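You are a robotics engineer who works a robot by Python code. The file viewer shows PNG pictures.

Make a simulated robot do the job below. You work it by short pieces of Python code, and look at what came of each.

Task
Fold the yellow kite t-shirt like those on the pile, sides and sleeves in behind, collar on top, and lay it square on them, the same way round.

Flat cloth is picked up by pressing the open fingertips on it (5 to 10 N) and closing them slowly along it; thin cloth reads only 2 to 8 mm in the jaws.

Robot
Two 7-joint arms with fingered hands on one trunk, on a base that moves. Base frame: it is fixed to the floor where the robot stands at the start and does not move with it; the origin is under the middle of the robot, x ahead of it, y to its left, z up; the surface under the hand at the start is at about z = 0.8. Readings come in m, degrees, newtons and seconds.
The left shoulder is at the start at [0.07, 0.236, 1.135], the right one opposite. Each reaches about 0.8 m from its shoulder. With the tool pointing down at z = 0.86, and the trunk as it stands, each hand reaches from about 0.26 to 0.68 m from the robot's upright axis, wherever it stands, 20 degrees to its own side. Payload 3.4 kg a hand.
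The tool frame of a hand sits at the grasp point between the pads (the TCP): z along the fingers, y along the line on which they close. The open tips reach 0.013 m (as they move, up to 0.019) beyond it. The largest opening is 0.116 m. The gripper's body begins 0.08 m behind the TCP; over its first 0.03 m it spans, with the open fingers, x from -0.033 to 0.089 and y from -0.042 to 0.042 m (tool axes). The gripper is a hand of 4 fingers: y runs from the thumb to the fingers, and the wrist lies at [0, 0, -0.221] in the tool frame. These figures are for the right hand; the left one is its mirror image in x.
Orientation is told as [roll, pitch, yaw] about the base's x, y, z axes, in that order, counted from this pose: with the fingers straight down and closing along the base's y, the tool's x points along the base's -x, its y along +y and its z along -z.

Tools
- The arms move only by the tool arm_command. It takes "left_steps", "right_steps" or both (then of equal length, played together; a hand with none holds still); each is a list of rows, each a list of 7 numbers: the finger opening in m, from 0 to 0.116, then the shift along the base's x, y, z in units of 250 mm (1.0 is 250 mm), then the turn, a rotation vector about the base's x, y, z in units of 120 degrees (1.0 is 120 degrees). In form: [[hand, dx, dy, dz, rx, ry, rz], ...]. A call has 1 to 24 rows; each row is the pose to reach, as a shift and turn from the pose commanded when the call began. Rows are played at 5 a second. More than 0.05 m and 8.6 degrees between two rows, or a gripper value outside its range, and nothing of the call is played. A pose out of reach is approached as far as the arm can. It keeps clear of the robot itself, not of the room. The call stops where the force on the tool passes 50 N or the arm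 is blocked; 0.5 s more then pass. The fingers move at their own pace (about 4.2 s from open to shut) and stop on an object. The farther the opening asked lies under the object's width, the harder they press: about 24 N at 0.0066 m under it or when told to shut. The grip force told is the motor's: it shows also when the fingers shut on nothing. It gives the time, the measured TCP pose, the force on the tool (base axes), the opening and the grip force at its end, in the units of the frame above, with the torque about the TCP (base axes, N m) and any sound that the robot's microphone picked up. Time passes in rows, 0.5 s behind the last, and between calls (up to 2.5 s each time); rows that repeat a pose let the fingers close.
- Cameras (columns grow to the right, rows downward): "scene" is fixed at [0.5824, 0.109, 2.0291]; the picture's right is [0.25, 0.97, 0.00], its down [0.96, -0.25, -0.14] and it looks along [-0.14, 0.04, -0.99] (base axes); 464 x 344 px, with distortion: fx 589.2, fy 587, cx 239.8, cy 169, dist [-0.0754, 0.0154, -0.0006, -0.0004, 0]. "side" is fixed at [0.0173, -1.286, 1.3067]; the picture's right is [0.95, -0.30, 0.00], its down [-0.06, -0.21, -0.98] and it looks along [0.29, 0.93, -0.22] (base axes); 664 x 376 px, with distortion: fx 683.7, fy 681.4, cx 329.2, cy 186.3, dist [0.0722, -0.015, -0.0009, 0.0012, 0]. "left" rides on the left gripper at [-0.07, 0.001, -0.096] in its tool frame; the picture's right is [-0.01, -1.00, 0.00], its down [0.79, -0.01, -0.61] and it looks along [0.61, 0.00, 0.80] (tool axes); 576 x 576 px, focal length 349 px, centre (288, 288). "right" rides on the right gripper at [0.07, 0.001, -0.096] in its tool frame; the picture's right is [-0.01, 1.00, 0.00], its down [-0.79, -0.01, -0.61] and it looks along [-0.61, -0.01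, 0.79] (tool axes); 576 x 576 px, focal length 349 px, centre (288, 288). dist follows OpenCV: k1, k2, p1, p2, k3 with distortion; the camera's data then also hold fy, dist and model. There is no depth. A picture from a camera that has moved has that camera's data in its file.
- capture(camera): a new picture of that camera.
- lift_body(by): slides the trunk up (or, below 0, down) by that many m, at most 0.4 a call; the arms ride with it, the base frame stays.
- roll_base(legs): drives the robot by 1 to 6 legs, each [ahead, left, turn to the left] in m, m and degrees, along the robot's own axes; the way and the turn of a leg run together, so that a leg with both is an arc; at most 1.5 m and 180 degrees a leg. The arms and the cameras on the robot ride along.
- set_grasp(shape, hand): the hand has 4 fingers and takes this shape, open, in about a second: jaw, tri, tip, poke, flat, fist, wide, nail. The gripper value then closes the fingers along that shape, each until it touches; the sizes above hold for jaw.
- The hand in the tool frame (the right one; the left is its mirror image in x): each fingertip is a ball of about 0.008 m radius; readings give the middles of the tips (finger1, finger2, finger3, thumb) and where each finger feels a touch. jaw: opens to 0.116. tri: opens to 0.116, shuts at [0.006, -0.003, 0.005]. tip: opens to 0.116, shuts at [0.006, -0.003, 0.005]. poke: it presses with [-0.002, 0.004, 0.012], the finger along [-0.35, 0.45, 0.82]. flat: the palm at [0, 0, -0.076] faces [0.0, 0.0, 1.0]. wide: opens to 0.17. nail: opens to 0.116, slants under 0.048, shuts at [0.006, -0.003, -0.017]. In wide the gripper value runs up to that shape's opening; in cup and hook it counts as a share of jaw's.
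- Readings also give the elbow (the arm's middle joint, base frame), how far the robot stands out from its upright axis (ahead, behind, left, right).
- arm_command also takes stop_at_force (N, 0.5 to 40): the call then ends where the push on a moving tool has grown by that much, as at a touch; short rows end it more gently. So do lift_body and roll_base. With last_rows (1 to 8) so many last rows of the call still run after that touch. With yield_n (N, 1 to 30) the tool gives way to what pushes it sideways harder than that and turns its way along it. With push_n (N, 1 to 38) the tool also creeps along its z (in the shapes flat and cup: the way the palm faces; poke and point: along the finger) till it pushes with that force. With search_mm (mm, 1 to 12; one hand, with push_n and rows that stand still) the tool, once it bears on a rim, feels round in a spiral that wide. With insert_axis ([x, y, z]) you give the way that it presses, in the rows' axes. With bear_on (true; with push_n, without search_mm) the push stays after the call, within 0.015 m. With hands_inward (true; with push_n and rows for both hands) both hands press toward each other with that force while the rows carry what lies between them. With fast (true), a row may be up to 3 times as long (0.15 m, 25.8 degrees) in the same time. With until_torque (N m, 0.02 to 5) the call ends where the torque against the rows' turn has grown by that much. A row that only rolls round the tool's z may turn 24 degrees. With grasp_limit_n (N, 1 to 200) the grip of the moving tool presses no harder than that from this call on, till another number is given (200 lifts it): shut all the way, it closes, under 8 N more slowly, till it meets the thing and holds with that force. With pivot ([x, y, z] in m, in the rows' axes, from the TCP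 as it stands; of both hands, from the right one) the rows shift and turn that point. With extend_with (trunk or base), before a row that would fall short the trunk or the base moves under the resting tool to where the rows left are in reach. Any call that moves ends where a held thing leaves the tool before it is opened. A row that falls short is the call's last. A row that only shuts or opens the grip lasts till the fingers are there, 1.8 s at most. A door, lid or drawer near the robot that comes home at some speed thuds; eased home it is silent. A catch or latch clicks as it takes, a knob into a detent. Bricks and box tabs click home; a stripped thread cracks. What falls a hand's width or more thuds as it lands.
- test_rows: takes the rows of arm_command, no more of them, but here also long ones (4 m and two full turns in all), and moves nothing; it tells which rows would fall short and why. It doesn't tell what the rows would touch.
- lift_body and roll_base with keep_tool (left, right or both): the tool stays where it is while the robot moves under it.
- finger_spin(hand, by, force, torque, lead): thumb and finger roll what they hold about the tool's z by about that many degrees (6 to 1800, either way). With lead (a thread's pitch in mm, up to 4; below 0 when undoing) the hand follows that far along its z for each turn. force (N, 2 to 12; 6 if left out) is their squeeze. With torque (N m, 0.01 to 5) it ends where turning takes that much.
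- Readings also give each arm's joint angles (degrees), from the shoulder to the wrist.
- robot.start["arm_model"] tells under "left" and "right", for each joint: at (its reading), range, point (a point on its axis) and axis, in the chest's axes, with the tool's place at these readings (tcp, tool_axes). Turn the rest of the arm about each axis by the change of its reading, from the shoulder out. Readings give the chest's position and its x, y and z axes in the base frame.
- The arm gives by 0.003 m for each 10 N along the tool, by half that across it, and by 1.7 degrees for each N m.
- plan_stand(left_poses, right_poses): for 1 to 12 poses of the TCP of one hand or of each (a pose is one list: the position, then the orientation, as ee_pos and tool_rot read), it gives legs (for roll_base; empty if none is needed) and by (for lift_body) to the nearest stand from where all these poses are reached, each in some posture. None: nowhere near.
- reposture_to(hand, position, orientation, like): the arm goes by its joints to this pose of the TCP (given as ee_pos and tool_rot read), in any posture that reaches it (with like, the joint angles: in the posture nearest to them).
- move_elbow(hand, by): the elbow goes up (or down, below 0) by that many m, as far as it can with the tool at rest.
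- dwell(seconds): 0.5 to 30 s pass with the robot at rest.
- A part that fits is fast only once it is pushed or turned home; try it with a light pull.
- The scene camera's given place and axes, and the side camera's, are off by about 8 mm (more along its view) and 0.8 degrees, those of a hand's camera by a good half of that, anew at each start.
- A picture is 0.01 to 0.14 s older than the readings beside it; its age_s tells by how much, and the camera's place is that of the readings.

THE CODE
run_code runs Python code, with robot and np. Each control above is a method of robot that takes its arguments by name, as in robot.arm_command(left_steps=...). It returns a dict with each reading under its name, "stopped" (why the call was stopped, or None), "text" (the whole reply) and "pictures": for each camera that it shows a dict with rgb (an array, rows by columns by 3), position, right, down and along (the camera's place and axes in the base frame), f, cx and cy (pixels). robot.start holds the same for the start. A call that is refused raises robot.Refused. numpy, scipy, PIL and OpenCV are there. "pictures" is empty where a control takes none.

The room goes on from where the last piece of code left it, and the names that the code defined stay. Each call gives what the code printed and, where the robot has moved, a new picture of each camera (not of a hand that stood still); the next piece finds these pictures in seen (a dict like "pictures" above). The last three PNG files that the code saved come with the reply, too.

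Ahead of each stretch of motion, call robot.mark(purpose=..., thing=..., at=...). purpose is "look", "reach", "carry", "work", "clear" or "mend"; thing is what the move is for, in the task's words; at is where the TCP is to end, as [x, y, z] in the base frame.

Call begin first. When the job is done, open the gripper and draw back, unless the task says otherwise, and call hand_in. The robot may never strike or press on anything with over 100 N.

Request:
begin()

```text
The code runs in /workdir/runs/start0.
clock: 0.0
left_ee_pos: [0.3884, 0.2734, 1.0877]
left_tool_rot: [-0.1, 0.0, 0.1]
left_wrist_force: [0.0, 0.0, 0.0]
left_torque: [0.0, 0.0, 0.0]
left_gripper_width: 0.1159
left_finger_force: 0.0
left_shape: jaw
left_fingertips: [[-0.0189, 0.0658, 0.0053], [0.0189, 0.0654, 0.0055], [0.0183, -0.0658, 0.0052], [-0.0185, -0.0654, 0.0049]]
left_joint angles: [-11.7, 128.4, 30.6, 114.2, -49.9, 86.9, -52.3]
left_elbow: [0.131, 0.441, 1.308]
right_ee_pos: [0.5544, -0.1292, 1.1079]
right_tool_rot: [-0.1, 0.1, 0.0]
right_wrist_force: [0.0, 0.0, 0.0]
right_torque: [0.0, 0.0, 0.0]
right_gripper_width: 0.1159
right_finger_force: 0.1
right_shape: jaw
right_fingertips: [[0.0192, 0.0664, 0.0052], [-0.0189, 0.0654, 0.0051], [-0.0201, -0.0659, 0.0054], [0.0189, -0.0662, 0.0052]]
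right_joint angles: [123.2, 17.6, -111.4, 59.1, -58.0, 98.0, 127.8]
right_elbow: [0.3, -0.293, 1.273]
trunk travel left (down, up): [-0.642, 0.298]
robot x, y, heading: [0.0018, -0.0008, 0.1]
stands out: [0.6, 0.26, 0.52, 0.37]
chest position: [0.003, 0.0008, 1.1348]
chest axes: [[1.0, 0.0, -0.0027], [0.0, 1.0, -0.0007], [0.0027, 0.0007, 1.0]]
at 0 s; pictures: scene, right, left, side
```

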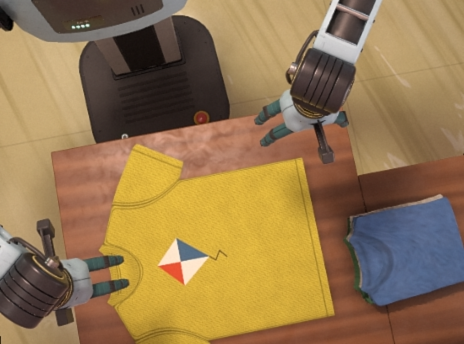

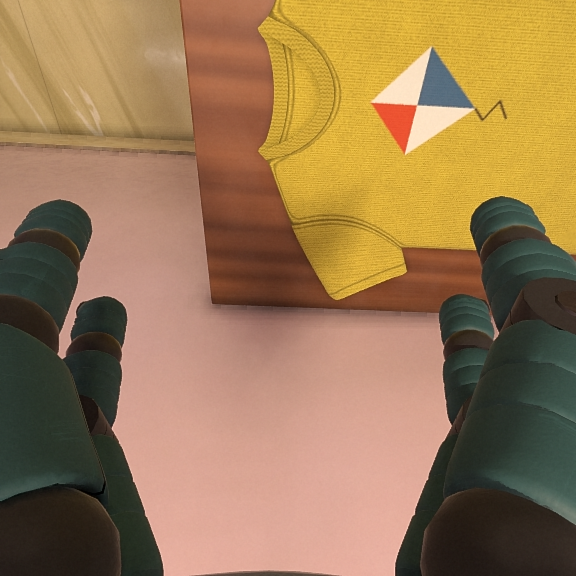

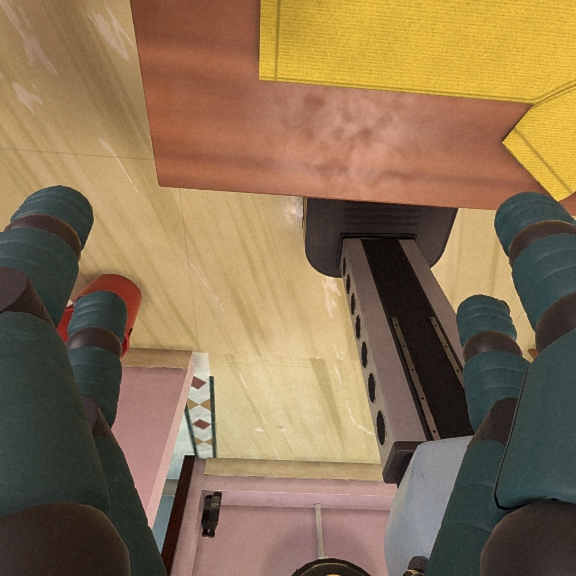

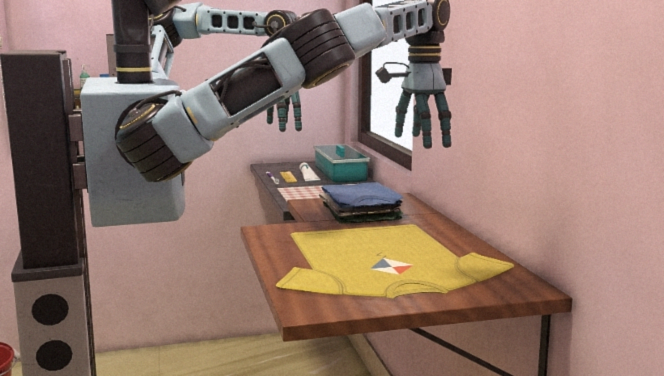

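```python
import numpy as np, cv2
from PIL import Image
S=robot.start
print(S.keys())
for k,v in S['pictures'].items():
    print(k,{a:(b if a!='rgb' else b.shape) for a,b in v.items()})
def save(img,name,scale=1,box=None):
    a=np.asarray(img)
    if box: a=a[box[1]:box[3],box[0]:box[2]]
    a=cv2.resize(a,None,fx=scale,fy=scale,interpolation=cv2.INTER_CUBIC)
    Image.fromarray(a).save(name)
save(S['pictures']['scene']['rgb'],'a.png',3)
save(S['pictures']['side']['rgb'],'b.png',4,(230,130,590,350))
save(S['pictures']['scene']['rgb'],'c.png',7,(330,180,464,320))
print(S['arm_model'])
print(S['text'])
```

```text
dict_keys(['stopped', 'text', 'clock', 'left_ee_pos', 'left_tool_rot', 'left_wrist_force', 'left_torque', 'left_gripper_width', 'left_finger_force', 'left_shape', 'left_fingertips', 'left_joint angles', 'left_elbow', 'right_ee_pos', 'right_tool_rot', 'right_wrist_force', 'right_torque', 'right_gripper_width', 'right_finger_force', 'right_shape', 'right_fingertips', 'right_joint angles', 'right_elbow', 'trunk travel left (down, up)', 'robot x, y, heading', 'stands out', 'chest position', 'chest axes', 'pictures', 'arm_model'])
scene {'position': array([0.5824, 0.109 , 2.0291]), 'right': array([0.2515, 0.9679, 0.    ]), 'down': array([ 0.9579, -0.2489, -0.1429]), 'along': array([-0.1383,  0.0359, -0.9897]), 'f': 589.2, 'cx': 239.8, 'cy': 169.0, 'fy': 587.0, 'dist': array([-0.0754,  0.0154, -0.0006, -0.0004,  0.    ]), 'model': 'radial', 'age_s': 0.02, 'rgb': (344, 464, 3)}
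right {'position': array([ 0.4847, -0.1279,  1.204 ]), 'right': array([ 0.0089,  1.    , -0.0011]), 'down': array([ 0.7964, -0.0065,  0.6048]), 'along': array([ 0.6048, -0.0062, -0.7964]), 'f': 349.0, 'cx': 288.0, 'cy': 288.0, 'age_s': 0.033, 'rgb': (576, 576, 3)}
left {'position': array([0.4582, 0.2745, 1.1836]), 'right': array([ 0.011 , -0.9999,  0.0012]), 'down': array([-0.7947, -0.008 ,  0.607 ]), 'along': array([-0.6069, -0.0077, -0.7948]), 'f': 349.0, 'cx': 288.0, 'cy': 288.0, 'age_s': 0.029, 'rgb': (576, 576, 3)}
side {'position': array([ 0.0173, -1.286 ,  1.3067]), 'right': array([ 0.955 , -0.2965,  0.    ]), 'down': array([-0.0647, -0.2084, -0.9759]), 'along': array([ 0.2894,  0.932 , -0.2182]), 'f': 683.7, 'cx': 329.2, 'cy': 186.3, 'fy': 681.4, 'dist': array([ 0.0722, -0.015 , -0.0009,  0.0012,  0.    ]), 'model': 'radial', 'age_s': 0.04, 'rgb': (376, 664, 3)}
{'left': {'at': [-11.65, 128.43, 30.64, 114.21, -49.9, 86.9, -52.27], 'range': [[-66.0, 170.0], [-23.0, 147.0], [-147.0, 147.0], [2.0, 144.0], [-164.0, 164.0], [-115.0, 115.0], [-172.0, 172.0]], 'point': [[0.067, 0.1684, 0.0004], [0.067, 0.2353, 0.0004], [0.0772, 0.2996, 0.0505], [0.1273, 0.4404, 0.1735], [0.2182, 0.3978, 0.1871], [0.3814, 0.2719, 0.1768], [0.3817, 0.2719, 0.1218]], 'axis': [[0.0, -1.0, -0.0007], [0.9799, 0.0001, -0.1994], [-0.124, -0.7829, -0.6097], [0.365, 0.5354, -0.7617], [-0.7908, 0.6101, 0.0499], [0.611, 0.7916, 0.0034], [-0.0055, -0.0001, 1.0]], 'slides': [False, False, False, False, False, False, False], 'tcp': [0.3826, 0.272, -0.0446], 'tool_axes': [[-1.0, -0.0012, -0.0055], [-0.0012, 1.0, 0.0001], [0.0055, 0.0001, -1.0]]}, 'right': {'at': [123.25, 17.62, -111.36, 59.15, -58.0, 97.98, 127.81], 'range': [[-66.0, 170.0], [-23.0, 147.0], [-147.0, 147.0], [2.0, 144.0], [-164.0, 164.0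], [-115.0, 115.0], [-172.0, 172.0]], 'point': [[0.067, -0.17, 0.0002], [0.067, -0.2369, 0.0001], [0.1323, -0.2617, 0.0431], [0.2971, -0.2943, 0.1393], [0.3862, -0.2559, 0.1681], [0.5477, -0.1307, 0.1974], [0.5479, -0.1307, 0.1424]], 'axis': [[0.0, -1.0, -0.0007], [0.5505, 0.0006, -0.8349], [0.7957, -0.3031, 0.5244], [-0.4206, 0.3466, 0.8384], [0.7822, 0.6067, 0.1417], [-0.6126, 0.7904, -0.002], [0.0035, 0.0001, -1.0]], 'slides': [False, False, False, False, False, False, False], 'tcp': [0.5485, -0.1307, -0.024], 'tool_axes': [[-1.0, 0.0005, -0.0035], [0.0005, 1.0, 0.0001], [0.0035, 0.0001, -1.0]]}}
clock: 0.0
left_ee_pos: [0.3884, 0.2734, 1.0877]
left_tool_rot: [-0.1, 0.0, 0.1]
left_wrist_force: [0.0, 0.0, 0.0]
left_torque: [0.0, 0.0, 0.0]
left_gripper_width: 0.1159
left_finger_force: 0.0
left_shape: jaw
left_fingertips: [[-0.0189, 0.0658, 0.0053], [0.0189, 0.0654, 0.0055], [0.0183, -0.0658, 0.0052], [-0.0185, -0.0654, 0.0049]]
left_joint angles: [-11.7, 128.4, 30.6, 114.2, -49.9, 86.9, -52.3]
left_elbow: [0.131, 0.441, 1.308]
right_ee_pos: [0.5544, -0.1292, 1.1079]
right_tool_rot: [-0.1, 0.1, 0.0]
right_wrist_force: [0.0, 0.0, 0.0]
right_torque: [0.0, 0.0, 0.0]
right_gripper_width: 0.1159
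right_finger_force: 0.1
right_shape: jaw
right_fingertips: [[0.0192, 0.0664, 0.0052], [-0.0189, 0.0654, 0.0051], [-0.0201, -0.0659, 0.0054], [0.0189, -0.0662, 0.0052]]
right_joint angles: [123.2, 17.6, -111.4, 59.1, -58.0, 98.0, 127.8]
right_elbow: [0.3, -0.293, 1.273]
trunk travel left (down, up): [-0.642, 0.298]
robot x, y, heading: [0.0018, -0.0008, 0.1]
stands out: [0.6, 0.26, 0.52, 0.37]
chest position: [0.003, 0.0008, 1.1348]
chest axes: [[1.0, 0.0, -0.0027], [0.0, 1.0, -0.0007], [0.0027, 0.0007, 1.0]]
at 0 s; pictures: a.png, b.png, c.png
```

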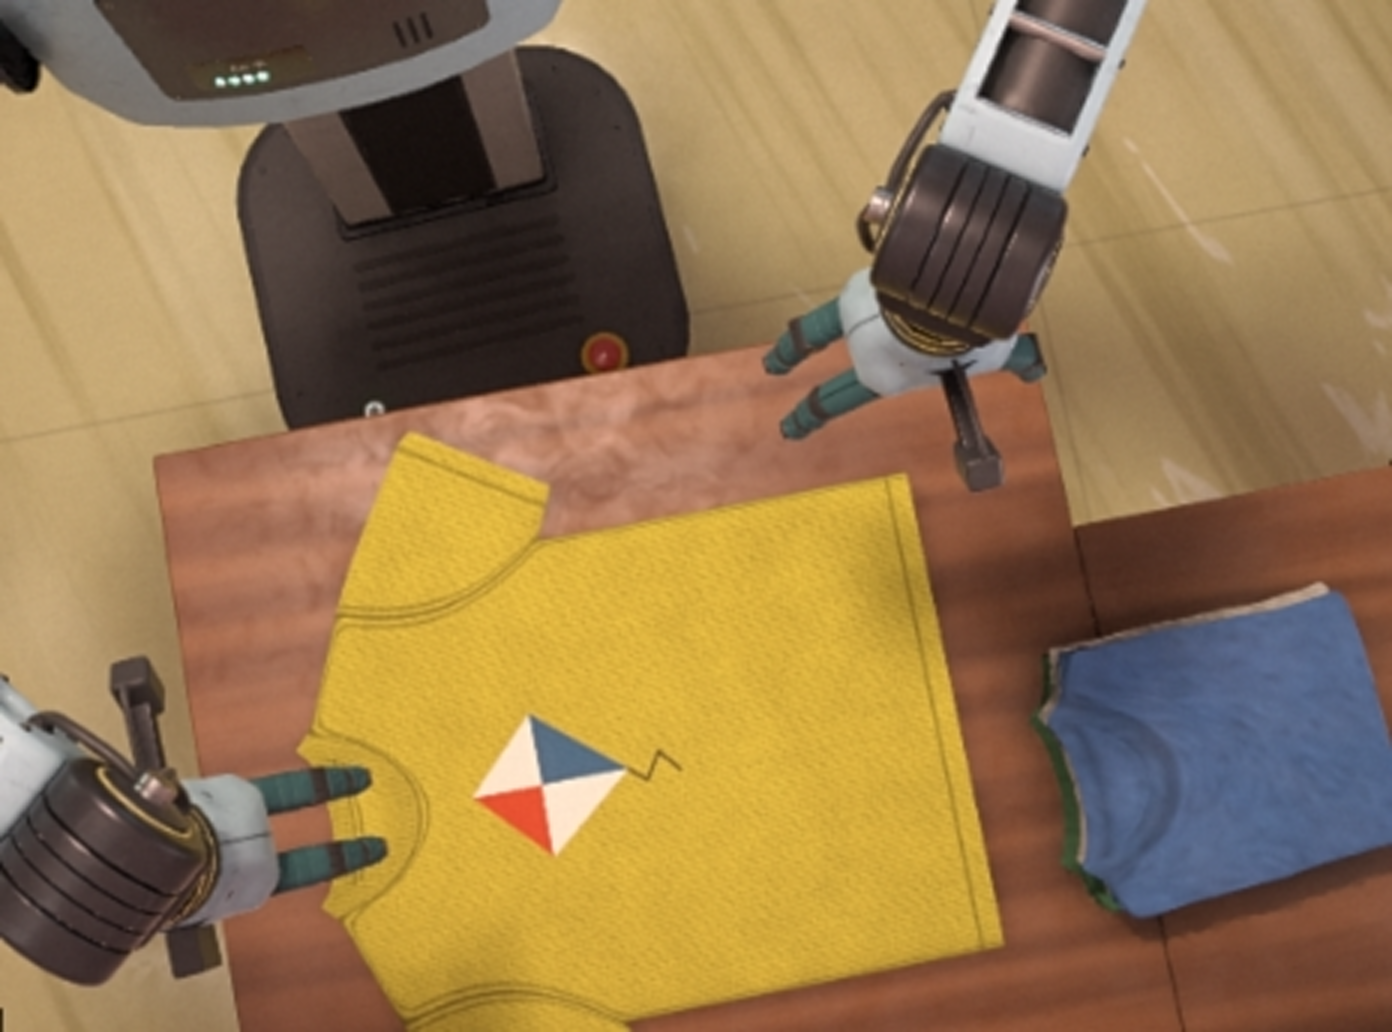

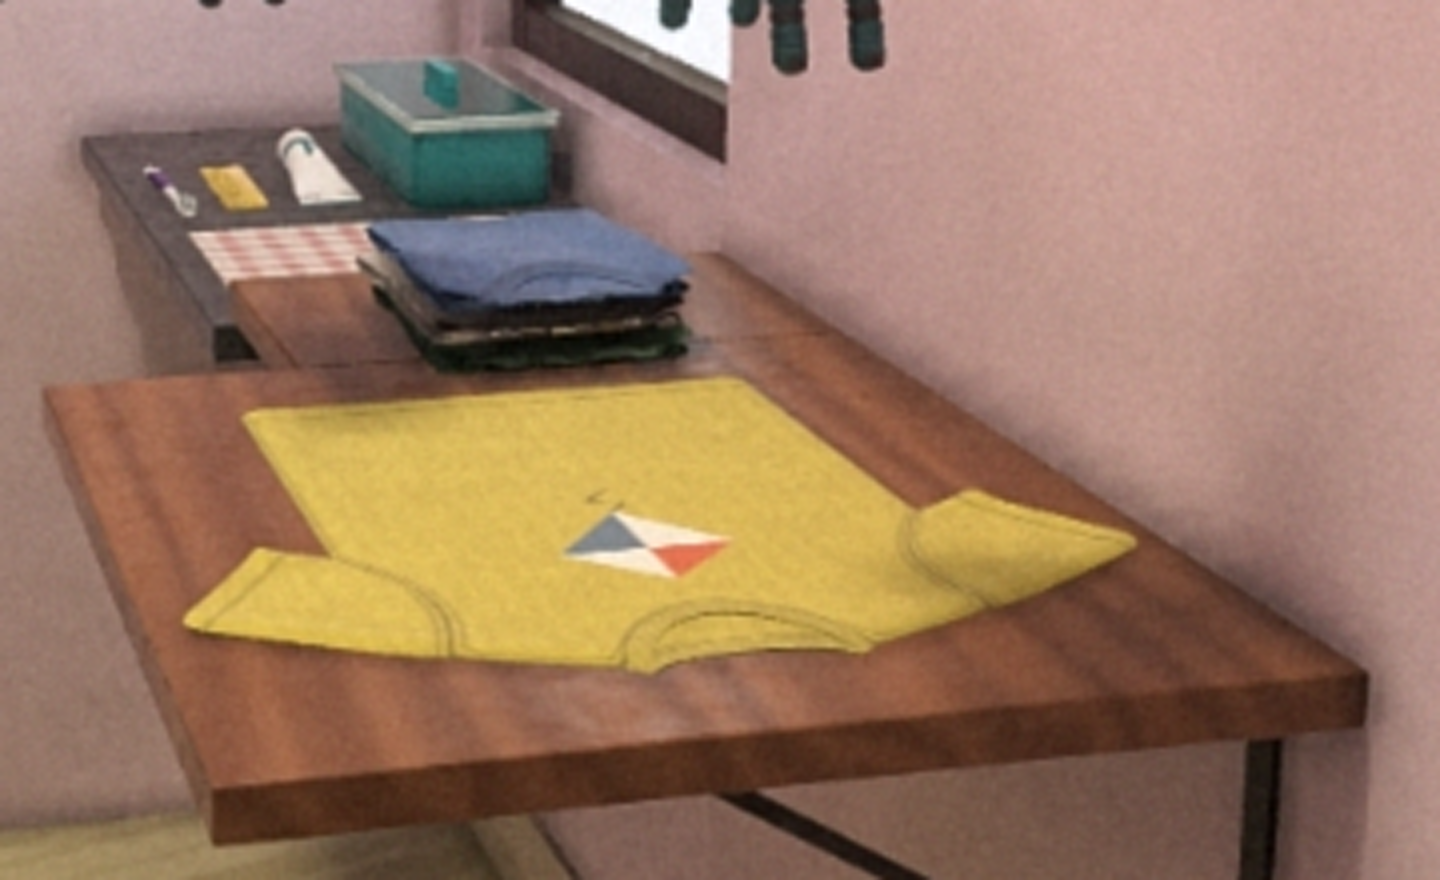

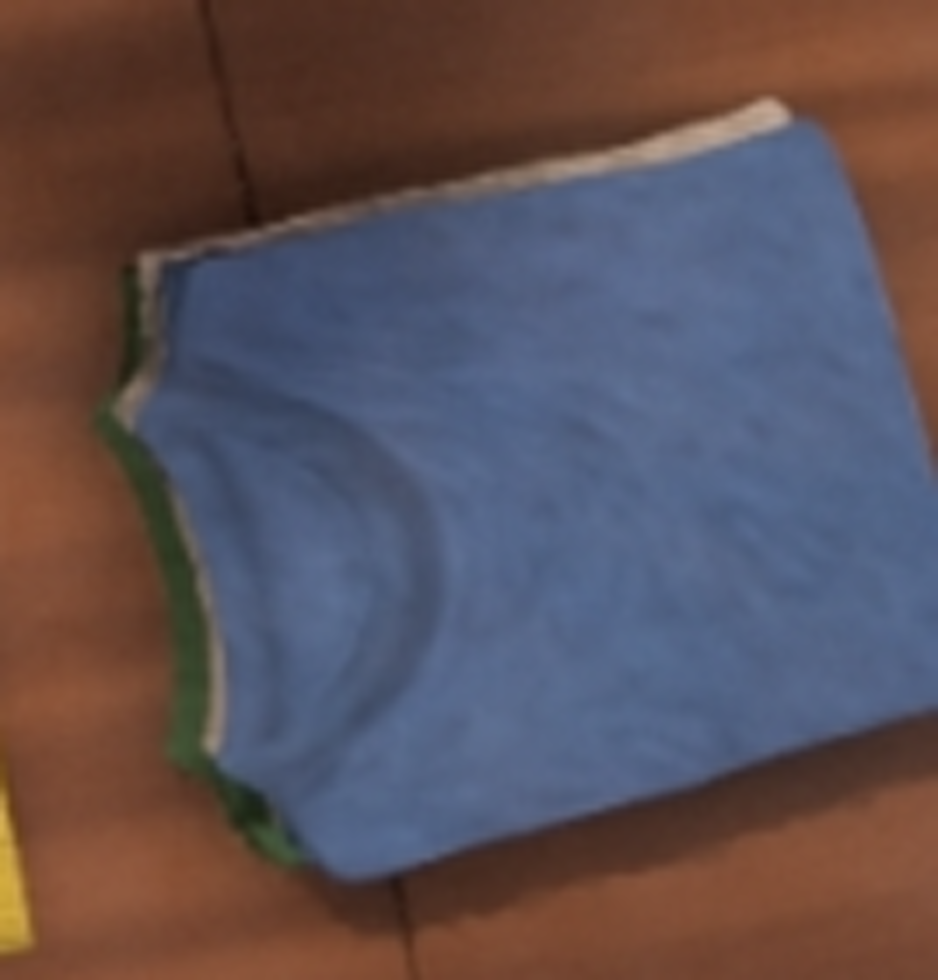

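```python
def Kd(c):
    K=np.array([[c['f'],0,c['cx']],[0,c.get('fy',c['f']),c['cy']],[0,0,1.]])
    d=np.array(c.get('dist',np.zeros(5)),float)
    return K,d
def Rm(c): return np.array([c['right'],c['down'],c['along']],float)
def ray(c,uv):
    K,d=Kd(c)
    p=cv2.undistortPoints(np.array(uv,float).reshape(-1,1,2),K,d).reshape(-1,2)
    v=np.c_[p,np.ones(len(p))]@Rm(c)
    return v/np.linalg.norm(v,axis=1)[:,None]
def onz(c,uv,z):
    v=ray(c,uv);o=np.array(c['position'])
    t=(z-o[2])/v[:,2]
    r=o+t[:,None]*v
    return r if len(r)>1 else r[0]
def proj(c,P):
    K,d=Kd(c);P=np.array(P,float).reshape(-1,3)
    Q=(P-np.array(c['position']))@Rm(c).T
    uv,_=cv2.projectPoints(Q,np.zeros(3),np.zeros(3),K,d)
    return uv.reshape(-1,2)
def tri(obs):
    A=np.zeros((3,3));b=np.zeros(3)
    for c,uv in obs:
        v=ray(c,uv)[0];M=np.eye(3)-np.outer(v,v);A+=M;b+=M@np.array(c['position'])
    P=np.linalg.solve(A,b)
    return P,[np.round(proj(c,P)[0]-uv,1) for c,uv in obs]
np.set_printoptions(precision=4,suppress=True,linewidth=160)
P0=S['pictures']
sc,sd,rc,lc=P0['scene'],P0['side'],P0['right'],P0['left']
def a(u,v): return ((u+.5)/3-.5,(v+.5)/3-.5)
def b(u,v): return ((u+.5)/4-.5+230,(v+.5)/4-.5+130)
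def c7(u,v): return ((u+.5)/7-.5+330,(v+.5)/7-.5+180)
pts={
'kite top':[(sc,a(474,797)),(sd,b(677,578)),(rc,(372,103))],
'kite near':[(sc,a(530,715)),(sd,b(564,553)),(rc,(431,46))],
'kite far':[(sc,a(555,856)),(sd,b(730,541)),(rc,(406,153))],
'kite tail':[(sc,a(627,770)),(sd,b(616,511)),(rc,(474,108))],
'hem near':[(sc,a(907,473)),(sd,b(243,411)),(lc,(259,79))],
'hem far':[(sc,a(1003,945)),(sd,b(741,377))],
'near sl top':[(sc,a(409,432)),(sd,b(183,625))],
'near sl bot':[(sc,a(550,485)),(sd,b(256,547)),(lc,(502,142))],
'near pit':[(sc,a(540,540)),(sd,b(329,555)),(lc,(533,103))],
'far sl top':[(sd,b(1138,541)),(rc,(336,300))],
'far sl bot':[(sd,b(969,489)),(rc,(407,272))],
'collar near':[(sc,a(297,748)),(sd,b(647,674)),(rc,(259,29))],
'collar far':[(sc,a(323,906)),(sd,b(873,651)),(rc,(259,151))],
'table nr':[(sc,a(154,457)),(sd,b(212,789))],
'table nl':[(sd,b(42,387)),(lc,(159,185))],
'table fr':[(sd,b(1367,671)),(rc,(212,303))],
'pile near collar side':[(sc,c7(190,262)),(sd,b(432,292))],
'pile far collar side':[(sc,c7(335,882)),(sd,b(692,270))],
'pile near fold':[(sc,c7(822,122)),(sd,b(368,224))],
}
for k,o in pts.items():
    P,e=tri(o);print(k,P,e)
    print('     on .8:',[onz(c,uv,0.8)[:2] for c,uv in o])
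```

```text
kite top [ 0.5542 -0.0519  0.8223] [array([ 1.9, -5.3]), array([ 1.6, -0.4]), array([-6.2,  7.3])]
     on .8: [array([ 0.5634, -0.0614]), array([0.5747, 0.0038]), array([ 0.5515, -0.0419])]
kite near [ 0.5095 -0.0041  0.8242] [array([ 0.7, -5.2]), array([ 1.3, -0.3]), array([-5.9,  9.8])]
     on .8: [array([ 0.5182, -0.0105]), array([0.5309, 0.0592]), array([0.5034, 0.0076])]
kite far [ 0.604  -0.0084  0.822 ] [array([ 1.6, -6.4]), array([1.9, 0. ]), array([-5.6,  7.9])]
     on .8: [array([ 0.6163, -0.017 ]), array([0.6267, 0.051 ]), array([0.6022, 0.0032])]
kite tail [0.561  0.0506 0.8242] [array([ 0.6, -5.7]), array([ 1.4, -0. ]), array([-5.6,  9.2])]
     on .8: [array([0.5717, 0.0452]), array([0.5853, 0.1186]), array([0.5571, 0.0652])]
hem near [0.4158 0.293  0.824 ] [array([ 3.4, -4.2]), array([3.4, 0.7]), array([7.2, 1.9])]
     on .8: [array([0.4195, 0.2873]), array([0.4288, 0.3807]), array([0.4145, 0.3011])]
hem far [0.7392 0.2644 0.829 ] [array([ 0.6, -4.8]), array([ 3.8, -0.2])]
     on .8: [array([0.7522, 0.2643]), array([0.7725, 0.36  ])]
near sl top [ 0.2999 -0.042   0.8196] [array([ 0.1, -3.3]), array([3.6, 0.6])]
     on .8: [array([ 0.3023, -0.0463]), array([0.3051, 0.0136])]
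near sl bot [0.3622 0.0517 0.8188] [array([ 3.5, -3.7]), array([3.9, 2.1]), array([6.7, 3.1])]
     on .8: [array([0.3646, 0.0415]), array([0.3707, 0.1192]), array([0.3602, 0.0485])]
near pit [0.3975 0.0351 0.8167] [array([ 3.3, -3.7]), array([3.8, 1.9]), array([6.7, 2.6])]
     on .8: [array([0.4009, 0.0254]), array([0.4059, 0.0944]), array([0.397, 0.032])]
far sl top [ 0.8071 -0.0634  0.8171] [array([-2.1,  1.3]), array([-0.9,  3.5])]
     on .8: [array([ 0.844 , -0.0143]), array([ 0.8146, -0.0596])]
far sl bot [0.7546 0.0259 0.8238] [array([-2.3,  1. ]), array([-1.5,  4. ])]
     on .8: [array([0.8   , 0.0961]), array([0.7646, 0.0363])]
collar near [ 0.4934 -0.1606  0.8185] [array([ 2.8, -4.7]), array([ 2. , -0.3]), array([-7. ,  6.5])]
     on .8: [array([ 0.5001, -0.1728]), array([ 0.5071, -0.1185]), array([ 0.4889, -0.1553])]
collar far [ 0.6023 -0.1677  0.8185] [array([ 2.8, -4.5]), array([-0.4,  0.5]), array([-6.3,  8.6])]
     on .8: [array([ 0.61  , -0.1796]), array([ 0.6266, -0.1227]), array([ 0.5986, -0.1618])]
table nr [ 0.2711 -0.2213  0.8142] [array([ 0.1, -3. ]), array([3.8, 0.5])]
     on .8: [array([ 0.2739, -0.2268]), array([ 0.2727, -0.1864])]
table nl [0.3092 0.4152 0.8144] [array([2.2, 1. ]), array([-1.2,  5.6])]
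     on .8: [array([0.3139, 0.4763]), array([0.31  , 0.4179])]
table fr [ 0.8164 -0.2446  0.8113] [array([-2.3,  1.7]), array([-0.9,  3.6])]
     on .8: [array([ 0.8446, -0.2144]), array([ 0.8189, -0.2455])]
pile near collar side [0.5608 0.3526 0.8762] [array([ 0.4, -5.7]), array([4.3, 0.3])]
     on .8: [array([0.5707, 0.3646]), array([0.6457, 0.6507])]
pile far collar side [0.7373 0.343  0.8818] [array([ 0.5, -4.9]), array([ 3.6, -0.1])]
     on .8: [array([0.7576, 0.3559]), array([0.8646, 0.6586])]
pile near fold [0.5702 0.5356 0.8819] [array([ 0.3, -4.8]), array([3.3, 0.4])]
     on .8: [array([0.579 , 0.5625]), array([0.6678, 0.896 ])]
at 0 s; pictures: none, as the robot has not moved
```

```python
from scipy.spatial.transform import Rotation as Rot
R0=np.diag([-1.,1,-1])
def toolR(rpy): return Rot.from_euler('xyz',rpy,degrees=True).as_matrix()@R0
def tips(r,h):
    return np.array(r[h+'_ee_pos'])+np.array(r[h+'_fingertips'])@toolR(r[h+'_tool_rot']).T
def overlay(c,P,name,scale,box,col=(255,0,0)):
    a_=c['rgb'][box[1]:box[3],box[0]:box[2]]
    a_=cv2.resize(a_,None,fx=scale,fy=scale,interpolation=cv2.INTER_CUBIC).copy()
    for uv in proj(c,P):
        p=((uv-box[:2]+.5)*scale-.5)
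        cv2.circle(a_,(int(round(p[0])),int(round(p[1]))),3,col,-1)
    if name: Image.fromarray(a_).save(name)
    return a_
T=np.r_[tips(S,'left'),tips(S,'right')]
print(T);print(proj(sc,T));print(proj(sd,T));print(proj(lc,T[:4]));print(proj(rc,T[4:]))
i1=overlay(sc,T,None,8,(245,90,355,160));i2=overlay(sc,T,None,8,(45,240,155,310))
Image.fromarray(np.vstack([i1,i2])).save('a.png')
overlay(sd,T,'b.png',7,(255,80,465,160))
i1=overlay(lc,T[:4],None,1,(0,0,576,576));i2=overlay(rc,T[4:],None,1,(0,0,576,576))
Image.fromarray(np.hstack([i1,i2])).save('c.png')
```

```text
[[ 0.4072  0.3392  1.0823]
 [ 0.3694  0.3388  1.0821]
 [ 0.3702  0.2076  1.0826]
 [ 0.407   0.208   1.0829]
 [ 0.5352 -0.0628  1.1026]
 [ 0.5733 -0.0638  1.1027]
 [ 0.5745 -0.1951  1.1026]
 [ 0.5355 -0.1954  1.1028]]
[[348.0766 114.7677]
 [341.4511  93.443 ]
 [265.3189 113.0206]
 [271.3969 134.0468]
 [125.8406 251.7691]
 [130.8006 275.7102]
 [ 49.4781 297.221 ]
 [ 43.938  272.8495]]
[[284.5008 127.3435]
 [269.4117 128.0514]
 [282.2932 135.2939]
 [298.0391 134.4477]
 [396.8899 140.6509]
 [415.1095 139.8034]
 [446.2524 150.4016]
 [426.2597 151.3994]]
[[ 82.3506 220.4739]
 [117.9127 309.9864]
 [459.2664 311.8238]
 [493.7241 225.7467]]
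[[494.6527 220.2351]
 [457.3999 311.048 ]
 [117.2295 315.3222]
 [ 78.8211 224.6095]]
at 0 s; pictures: a.png, b.png, c.png
```

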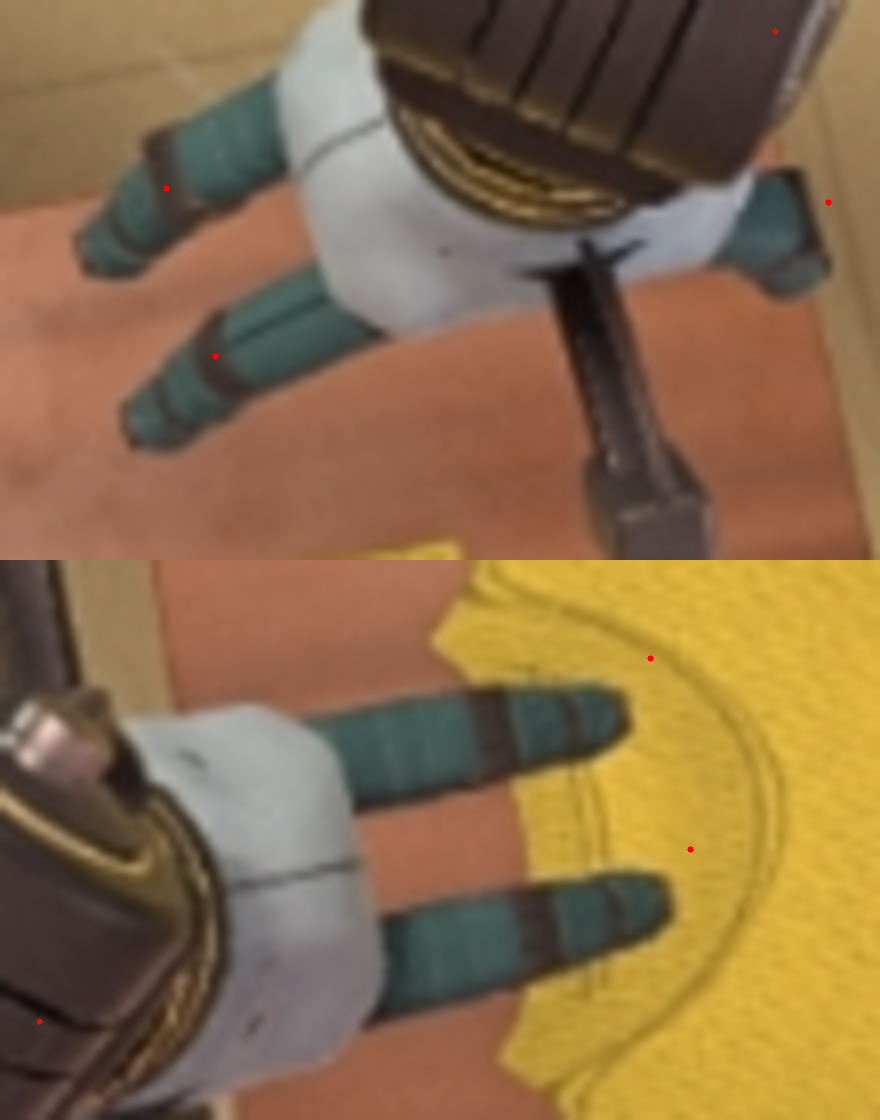

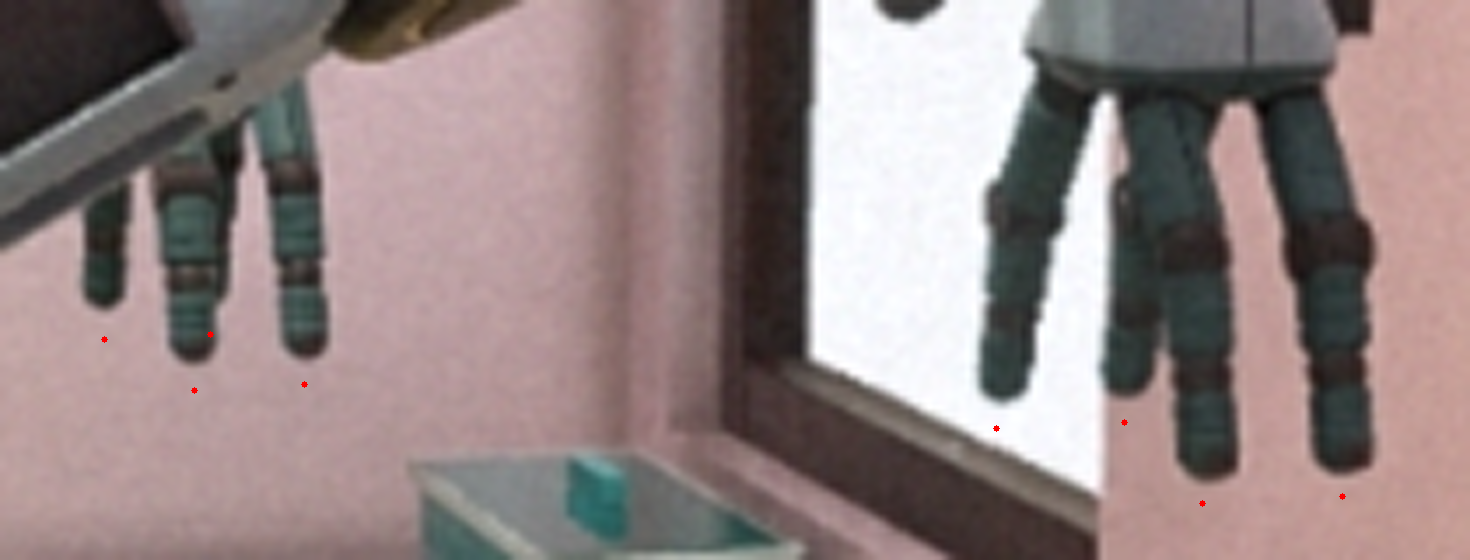

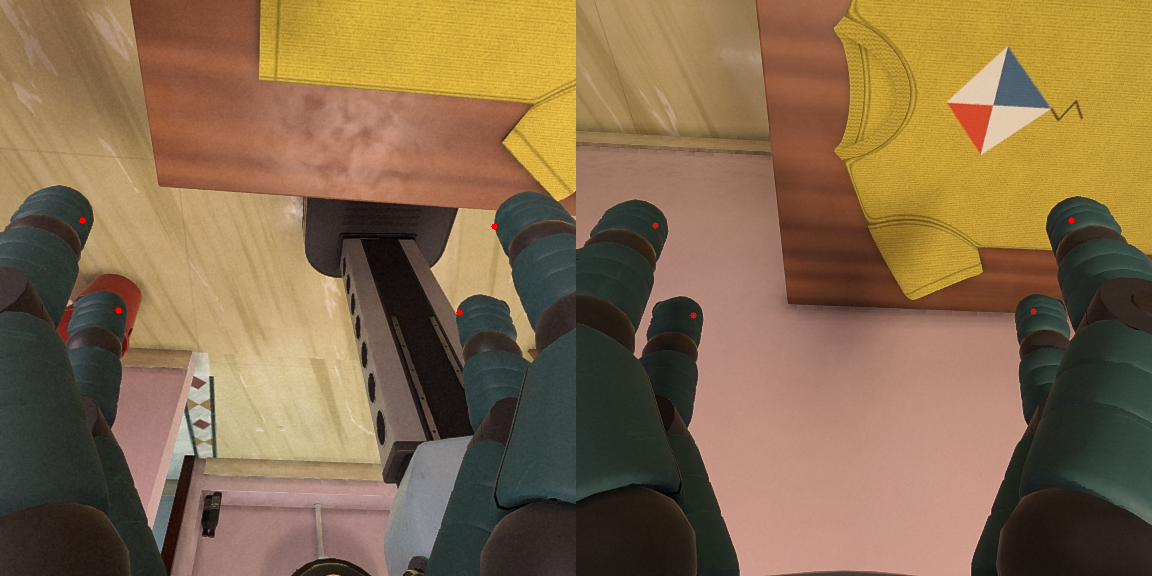

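```python
from scipy.optimize import least_squares
def corr(c,p):
    # p: rotation vec (camera axes), shift (camera axes)
    R=Rm(c); U,_,Vt=np.linalg.svd(R);R=U@Vt
    d=dict(c); d['position']=np.array(c['position'])+p[3:]@R
    R2=Rot.from_rotvec(p[:3]).as_matrix()@R
    d['right'],d['down'],d['along']=R2
    return d
def z8(u,v,x0,y0,s): return ((u+.5)/s-.5+x0,(v+.5)/s-.5+y0)
tipobs=[('scene',T[2],z8(108,246,245,90,8)),('scene',T[3],z8(155,418,245,90,8)),
 ('scene',T[4],z8(597,718-560,45,240,8)),('scene',T[5],z8(640,905-560,45,240,8)),
 ('side',T[1],z8(104,288,255,80,7)),('side',T[2],z8(192,339,255,80,7)),('side',T[3],z8(305,336,255,80,7)),
 ('side',T[4],z8(1003,377,255,80,7)),('side',T[5],z8(1128,372,255,80,7)),('side',T[6],z8(1342,444,255,80,7)),('side',T[7],z8(1207,451,255,80,7))]
names=['scene','side','right','left']
def nm(c):
    for n in names:
        if c is P0[n]: return n
keys=list(pts)
def unpack(x):
    cams={n:corr(P0[n],x[6*i:6*i+6]) for i,n in enumerate(names)}
    return cams,x[24],x[25:].reshape(-1,3)
def res(x):
    cams,zt,P=unpack(x);r=[]
    for i,n in enumerate(names):
        s=1 if i<2 else .6
        r+=list(x[6*i:6*i+3]/np.radians(.6*s))+list(x[6*i+3:6*i+6]/(np.array([.006,.006,.012])*s))
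    for k,p in zip(keys,P):
        for c,uv in pts[k]:
            w=(.6 if nm(c) in('scene','side') else 1.2)*(3 if 'pile' in k else 1)
            r+=list((proj(cams[nm(c)],p)[0]-uv)/w)
        if 'pile' not in k: r.append((p[2]-zt-(0 if 'table' in k else .003))/.001)
    for n,p,uv in tipobs: r+=list((proj(cams[n],p)[0]-uv)/.8)
    r.append((zt-.8)/.02)
    return np.array(r)
x0=np.r_[np.zeros(24),.8,np.concatenate([tri(pts[k])[0] for k in keys])]
sol=least_squares(res,x0,loss='soft_l1')
cams,zt,P=unpack(sol.x)
print('zt',zt,'cost',sol.cost,len(sol.fun))
for i,n in enumerate(names): print(n,np.degrees(sol.x[6*i:6*i+3]),sol.x[6*i+3:6*i+6])
G={}
for k,p in zip(keys,P):
    G[k]=p;print(k,p,[np.round(proj(cams[nm(c)],p)[0]-uv,1) for c,uv in pts[k]])
CAL={n:sol.x[6*i:6*i+6].copy() for i,n in enumerate(names)}
def cal(n,c): return corr(c,CAL[n])
def ortho(c,z,xr=(.22,.88),yr=(-.28,.66),s=1400,grid=.05):
    # rows: x from far (top) to near; columns: y from left(+) to right(-)  (as the robot sees it)
    xs=np.arange(xr[1],xr[0],-1/s);ys=np.arange(yr[1],yr[0],-1/s)
    X,Y=np.meshgrid(xs,ys,indexing='ij');Pw=np.c_[X.ravel(),Y.ravel(),np.full(X.size,z)]
    Q=(Pw-c['position'])@Rm(c).T;K,d=Kd(c)
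    u=Q[:,0]/Q[:,2];v=Q[:,1]/Q[:,2];r2=u*u+v*v;f=1+d[0]*r2+d[1]*r2*r2
    uu=u*f+2*d[2]*u*v+d[3]*(r2+2*u*u);vv=v*f+d[2]*(r2+2*v*v)+2*d[3]*u*v
    mu=(uu*K[0,0]+K[0,2]);mv=(vv*K[1,1]+K[1,2]);mu[Q[:,2]<=0]=-10
    im=cv2.remap(c['rgb'],mu.reshape(X.shape).astype('f4'),mv.reshape(X.shape).astype('f4'),cv2.INTER_CUBIC)
    if grid:
        ov=im.copy()
        for g in np.arange(np.ceil(xr[0]/grid)*grid,xr[1],grid):
            r=int(round((xr[1]-g)*s));cv2.line(ov,(0,r),(im.shape[1],r),(255,255,255),1)
        for g in np.arange(np.ceil(yr[0]/grid)*grid,yr[1],grid):
            q=int(round((yr[1]-g)*s));cv2.line(ov,(q,0),(q,im.shape[0]),(255,255,255),1)
        im=cv2.addWeighted(im,.7,ov,.3,0)
        for g in np.arange(np.ceil(xr[0]/grid)*grid,xr[1],grid):
            cv2.putText(im,'%.2f'%g,(2,int(round((xr[1]-g)*s))-2),0,.45,(0,255,255),1)
        for g in np.arange(np.ceil(yr[0]/grid)*grid,yr[1],grid):
            cv2.putText(im,'%.2f'%g,(int(round((yr[1]-g)*s))+2,12),0,.45,(0,255,255),1)
    return im
Image.fromarray(ortho(cams['scene'],zt+.003)).save('a.png')
Image.fromarray(ortho(cams['right'],zt+.003)).save('b.png')
Image.fromarray(ortho(cams['scene'],G['pile near fold'][2],(.5,.82),(.28,.62),3000)).save('c.png')
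```

```text
zt 0.7992793688840415 cost 19.49198699213774 157
scene [-0.4938 -0.363   0.2366] [ 0.0049 -0.0041 -0.0038]
side [ 0.6981 -0.2312 -0.1054] [-0.0065 -0.0022 -0.0026]
right [ 0.03    0.247  -0.2475] [-0.001   0.0014  0.003 ]
left [ 0.1372  0.2077 -0.0241] [-0.0021  0.0014  0.0094]
kite top [ 0.5539 -0.0448  0.8023] [array([0.2, 0.1]), array([ 0.2, -0.1]), array([-0.2, -0.7])]
kite near [0.508  0.0052 0.8026] [array([-0.2, -0. ]), array([-0.8,  0.4]), array([0.3, 1.1])]
kite far [ 0.6051 -0.0001  0.802 ] [array([ 0. , -0.7]), array([ 0.6, -0.2]), array([-0.1,  0. ])]
kite tail [0.5614 0.0616 0.8024] [array([-0. , -0.1]), array([-0.4,  0.1]), array([-0.1,  0.7])]
hem near [0.4082 0.3037 0.8028] [array([-0.1,  0.1]), array([-0.5,  0.5]), array([-0.2, -0.4])]
hem far [0.7408 0.282  0.8024] [array([ 0.1, -0.5]), array([0.8, 0.1])]
near sl top [ 0.2925 -0.0312  0.8022] [array([-0. ,  0.3]), array([-0.3, -0.1])]
near sl bot [0.3542 0.0576 0.8031] [array([0.2, 0. ]), array([0.2, 1.1]), array([-0.1,  0.3])]
near pit [0.3902 0.0412 0.8024] [array([-0. , -0.1]), array([0.2, 0.1]), array([-0.1,  0.1])]
far sl top [ 0.8143 -0.0637  0.802 ] [array([ 0.1, -0.4]), array([-0.1, -0.5])]
far sl bot [0.7658 0.0322 0.8028] [array([0.1, 0.7]), array([0.5, 0. ])]
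collar near [ 0.4911 -0.1565  0.8017] [array([0.1, 0.2]), array([ 0.4, -0.5]), array([-0.1, -1.1])]
collar far [ 0.6013 -0.1636  0.802 ] [array([-0.2,  0.4]), array([-1.9, -0. ]), array([-0. ,  0.6])]
table nr [ 0.2635 -0.2128  0.7989] [array([-0.1,  0.1]), array([-0.1, -0.2])]
table nl [0.3041 0.4194 0.7987] [array([ 0.1, -0.9]), array([0.2, 0.2])]
table fr [ 0.8207 -0.2487  0.7992] [array([ 0. , -0.1]), array([-0. , -0.1])]
pile near collar side [0.5589 0.3717 0.852 ] [array([ 0.1, -0.8]), array([1. , 0.1])]
pile far collar side [0.739  0.3627 0.8556] [array([ 0.1, -0.4]), array([ 0.5, -0. ])]
pile near fold [0.5682 0.5608 0.8555] [array([-0. ,  0.2]), array([-0.3, -0. ])]
at 0 s; pictures: a.png, b.png, c.png
```

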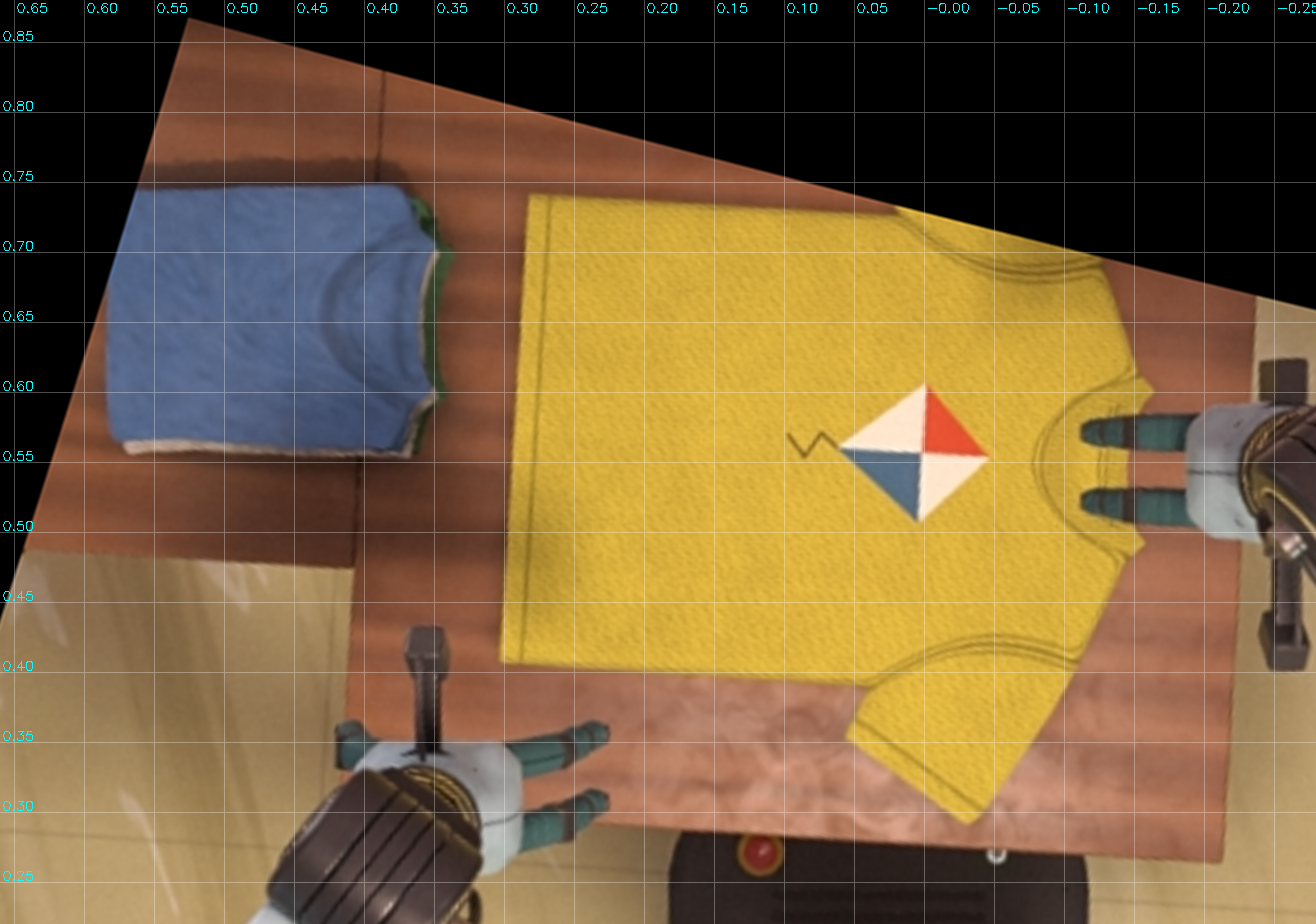

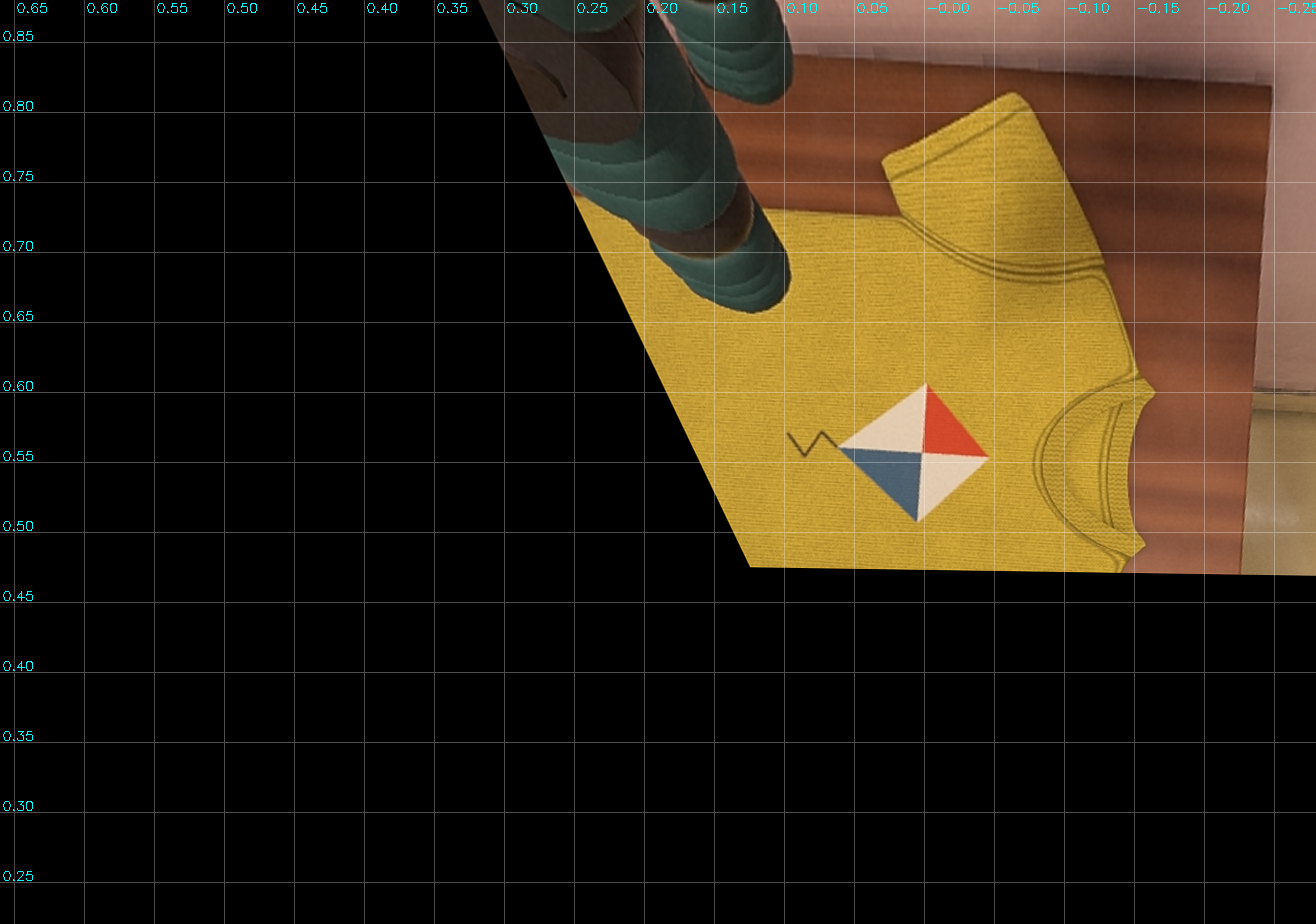

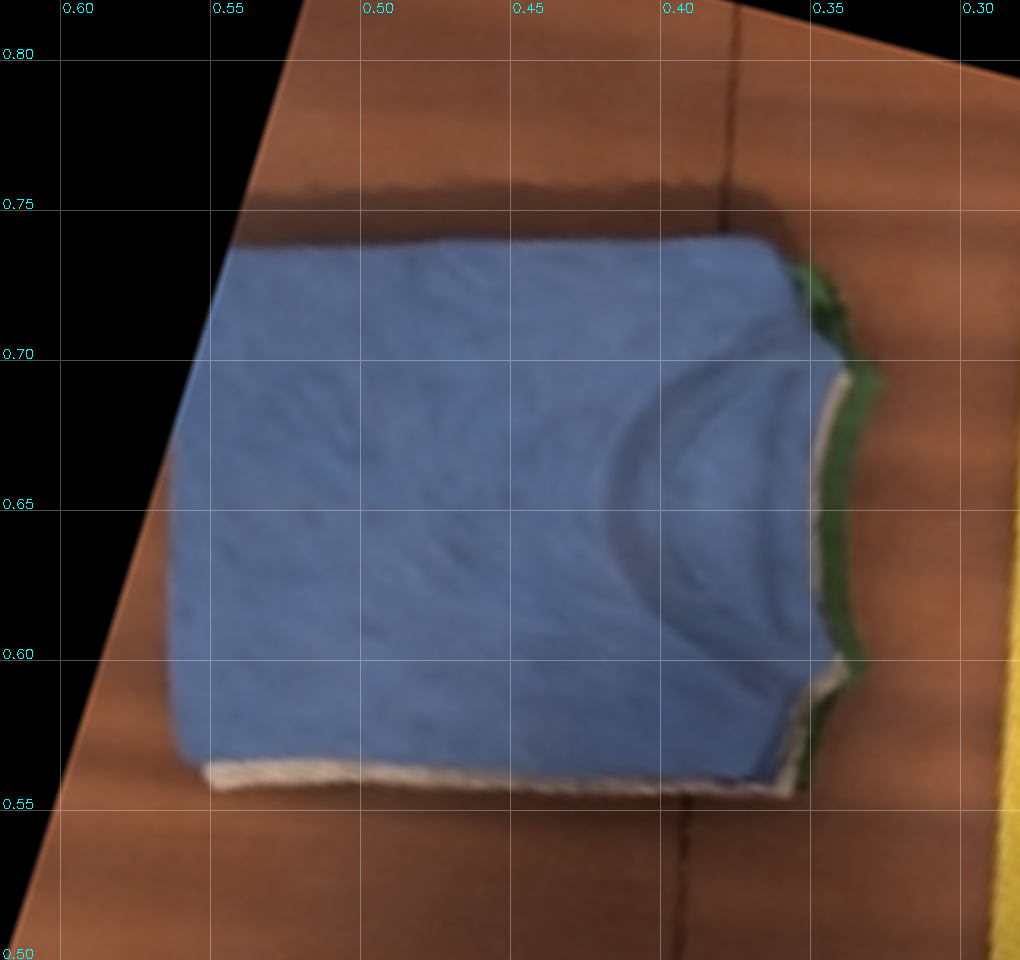

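```python
ZT=0.799
cs=cams['side']
def ony(c,uv,y):
    v=ray(c,uv)[0];o=c['position'];return o+v*(y-o[1])/v[1]
for uv in [(183,218),(180,90),(95,226),(90,290),(85,60)]: print(uv,ony(cs,uv,-.15),ony(cs,uv,-.08))
O=(G['collar near'][:2]+G['collar far'][:2])/2;H=(G['hem near'][:2]+G['hem far'][:2])/2
u=(H-O)/np.linalg.norm(H-O);v=np.array([u[1],-u[0]]);print(O,H,u,np.linalg.norm(H-O),np.degrees(np.arctan2(v[1],v[0])))
for k in G: print(k,np.round([(G[k][:2]-O)@u,(G[k][:2]-O)@v],3))
def ori(yaw,tilt=0,ax=(0,-1,0)):
    # yaw about z, then tilt about a base axis (default: fingers swing toward +x)
    return Rot.from_rotvec(np.radians(tilt)*np.array(ax,float))*Rot.from_euler('z',yaw,degrees=True)
def pose(p,R): return list(map(float,p))+list(map(float,R.as_euler('xyz',degrees=True)))
print(ori(90,30).as_matrix()@R0)
Lp=[pose((.663,.2575,.81),ori(86.4)),pose((.76,.25,1.17),ori(86.4,30)),pose((.43,.27,.825),ori(86.4,30)),pose((.65,.26,.81),ori(86.4))]
Rp=[pose((.640,-.111,.81),ori(86.4)),pose((.74,-.118,1.17),ori(86.4,30)),pose((.41,-.098,.825),ori(86.4,30)),pose((.71,-.02,.81),ori(86.4))]
print(robot.plan_stand(left_poses=Lp,right_poses=Rp))
print(robot.plan_stand(left_poses=Lp[:3],right_poses=Rp[:3]))
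print([m for m in dir(robot) if not m.startswith('_')])
```

```text
(183, 218) [ 0.1096 -0.15    0.9913] [ 0.1157 -0.08    0.9717]
(180, 90) [ 0.1158 -0.15    1.2063] [ 0.1223 -0.08    1.1999]
(95, 226) [-0.0298 -0.15    0.99  ] [-0.0323 -0.08    0.9703]
(90, 290) [-0.0453 -0.15    0.8813] [-0.0487 -0.08    0.8549]
(85, 60) [-0.0234 -0.15    1.2551] [-0.0255 -0.08    1.2518]
[ 0.5462 -0.1601] [0.5745 0.2928] [0.0624 0.9981] 0.45379554445255876 -3.5786527095096754
kite top [0.116 0.001]
kite near [ 0.163 -0.048]
kite far [0.163 0.049]
kite tail [0.222 0.001]
hem near [ 0.454 -0.167]
hem far [0.453 0.167]
near sl top [ 0.113 -0.261]
near sl bot [ 0.205 -0.205]
near pit [ 0.191 -0.168]
far sl top [0.113 0.262]
far sl bot [0.206 0.207]
collar near [ 0.    -0.055]
collar far [-0.     0.055]
table nr [-0.07  -0.279]
table nl [ 0.563 -0.278]
table fr [-0.071  0.28 ]
pile near collar side [ 0.532 -0.021]
pile far collar side [0.534 0.16 ]
pile near fold [ 0.721 -0.023]
[[-0.    -0.866  0.5  ]
 [-1.     0.     0.   ]
 [-0.    -0.5   -0.866]]
{'stopped': None, 'text': 'legs: [[0.225, 0.225, 0.0]]\nby: 0.1', 'legs': [[0.225, 0.225, 0.0]], 'by': 0.1, 'pictures': {}}
{'stopped': None, 'text': 'legs: [[0.225, -0.075, 0.0]]\nby: 0.1', 'legs': [[0.225, -0.075, 0.0]], 'by': 0.1, 'pictures': {}}
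['Refused', 'start']
at 0 s; pictures: scene, side
```

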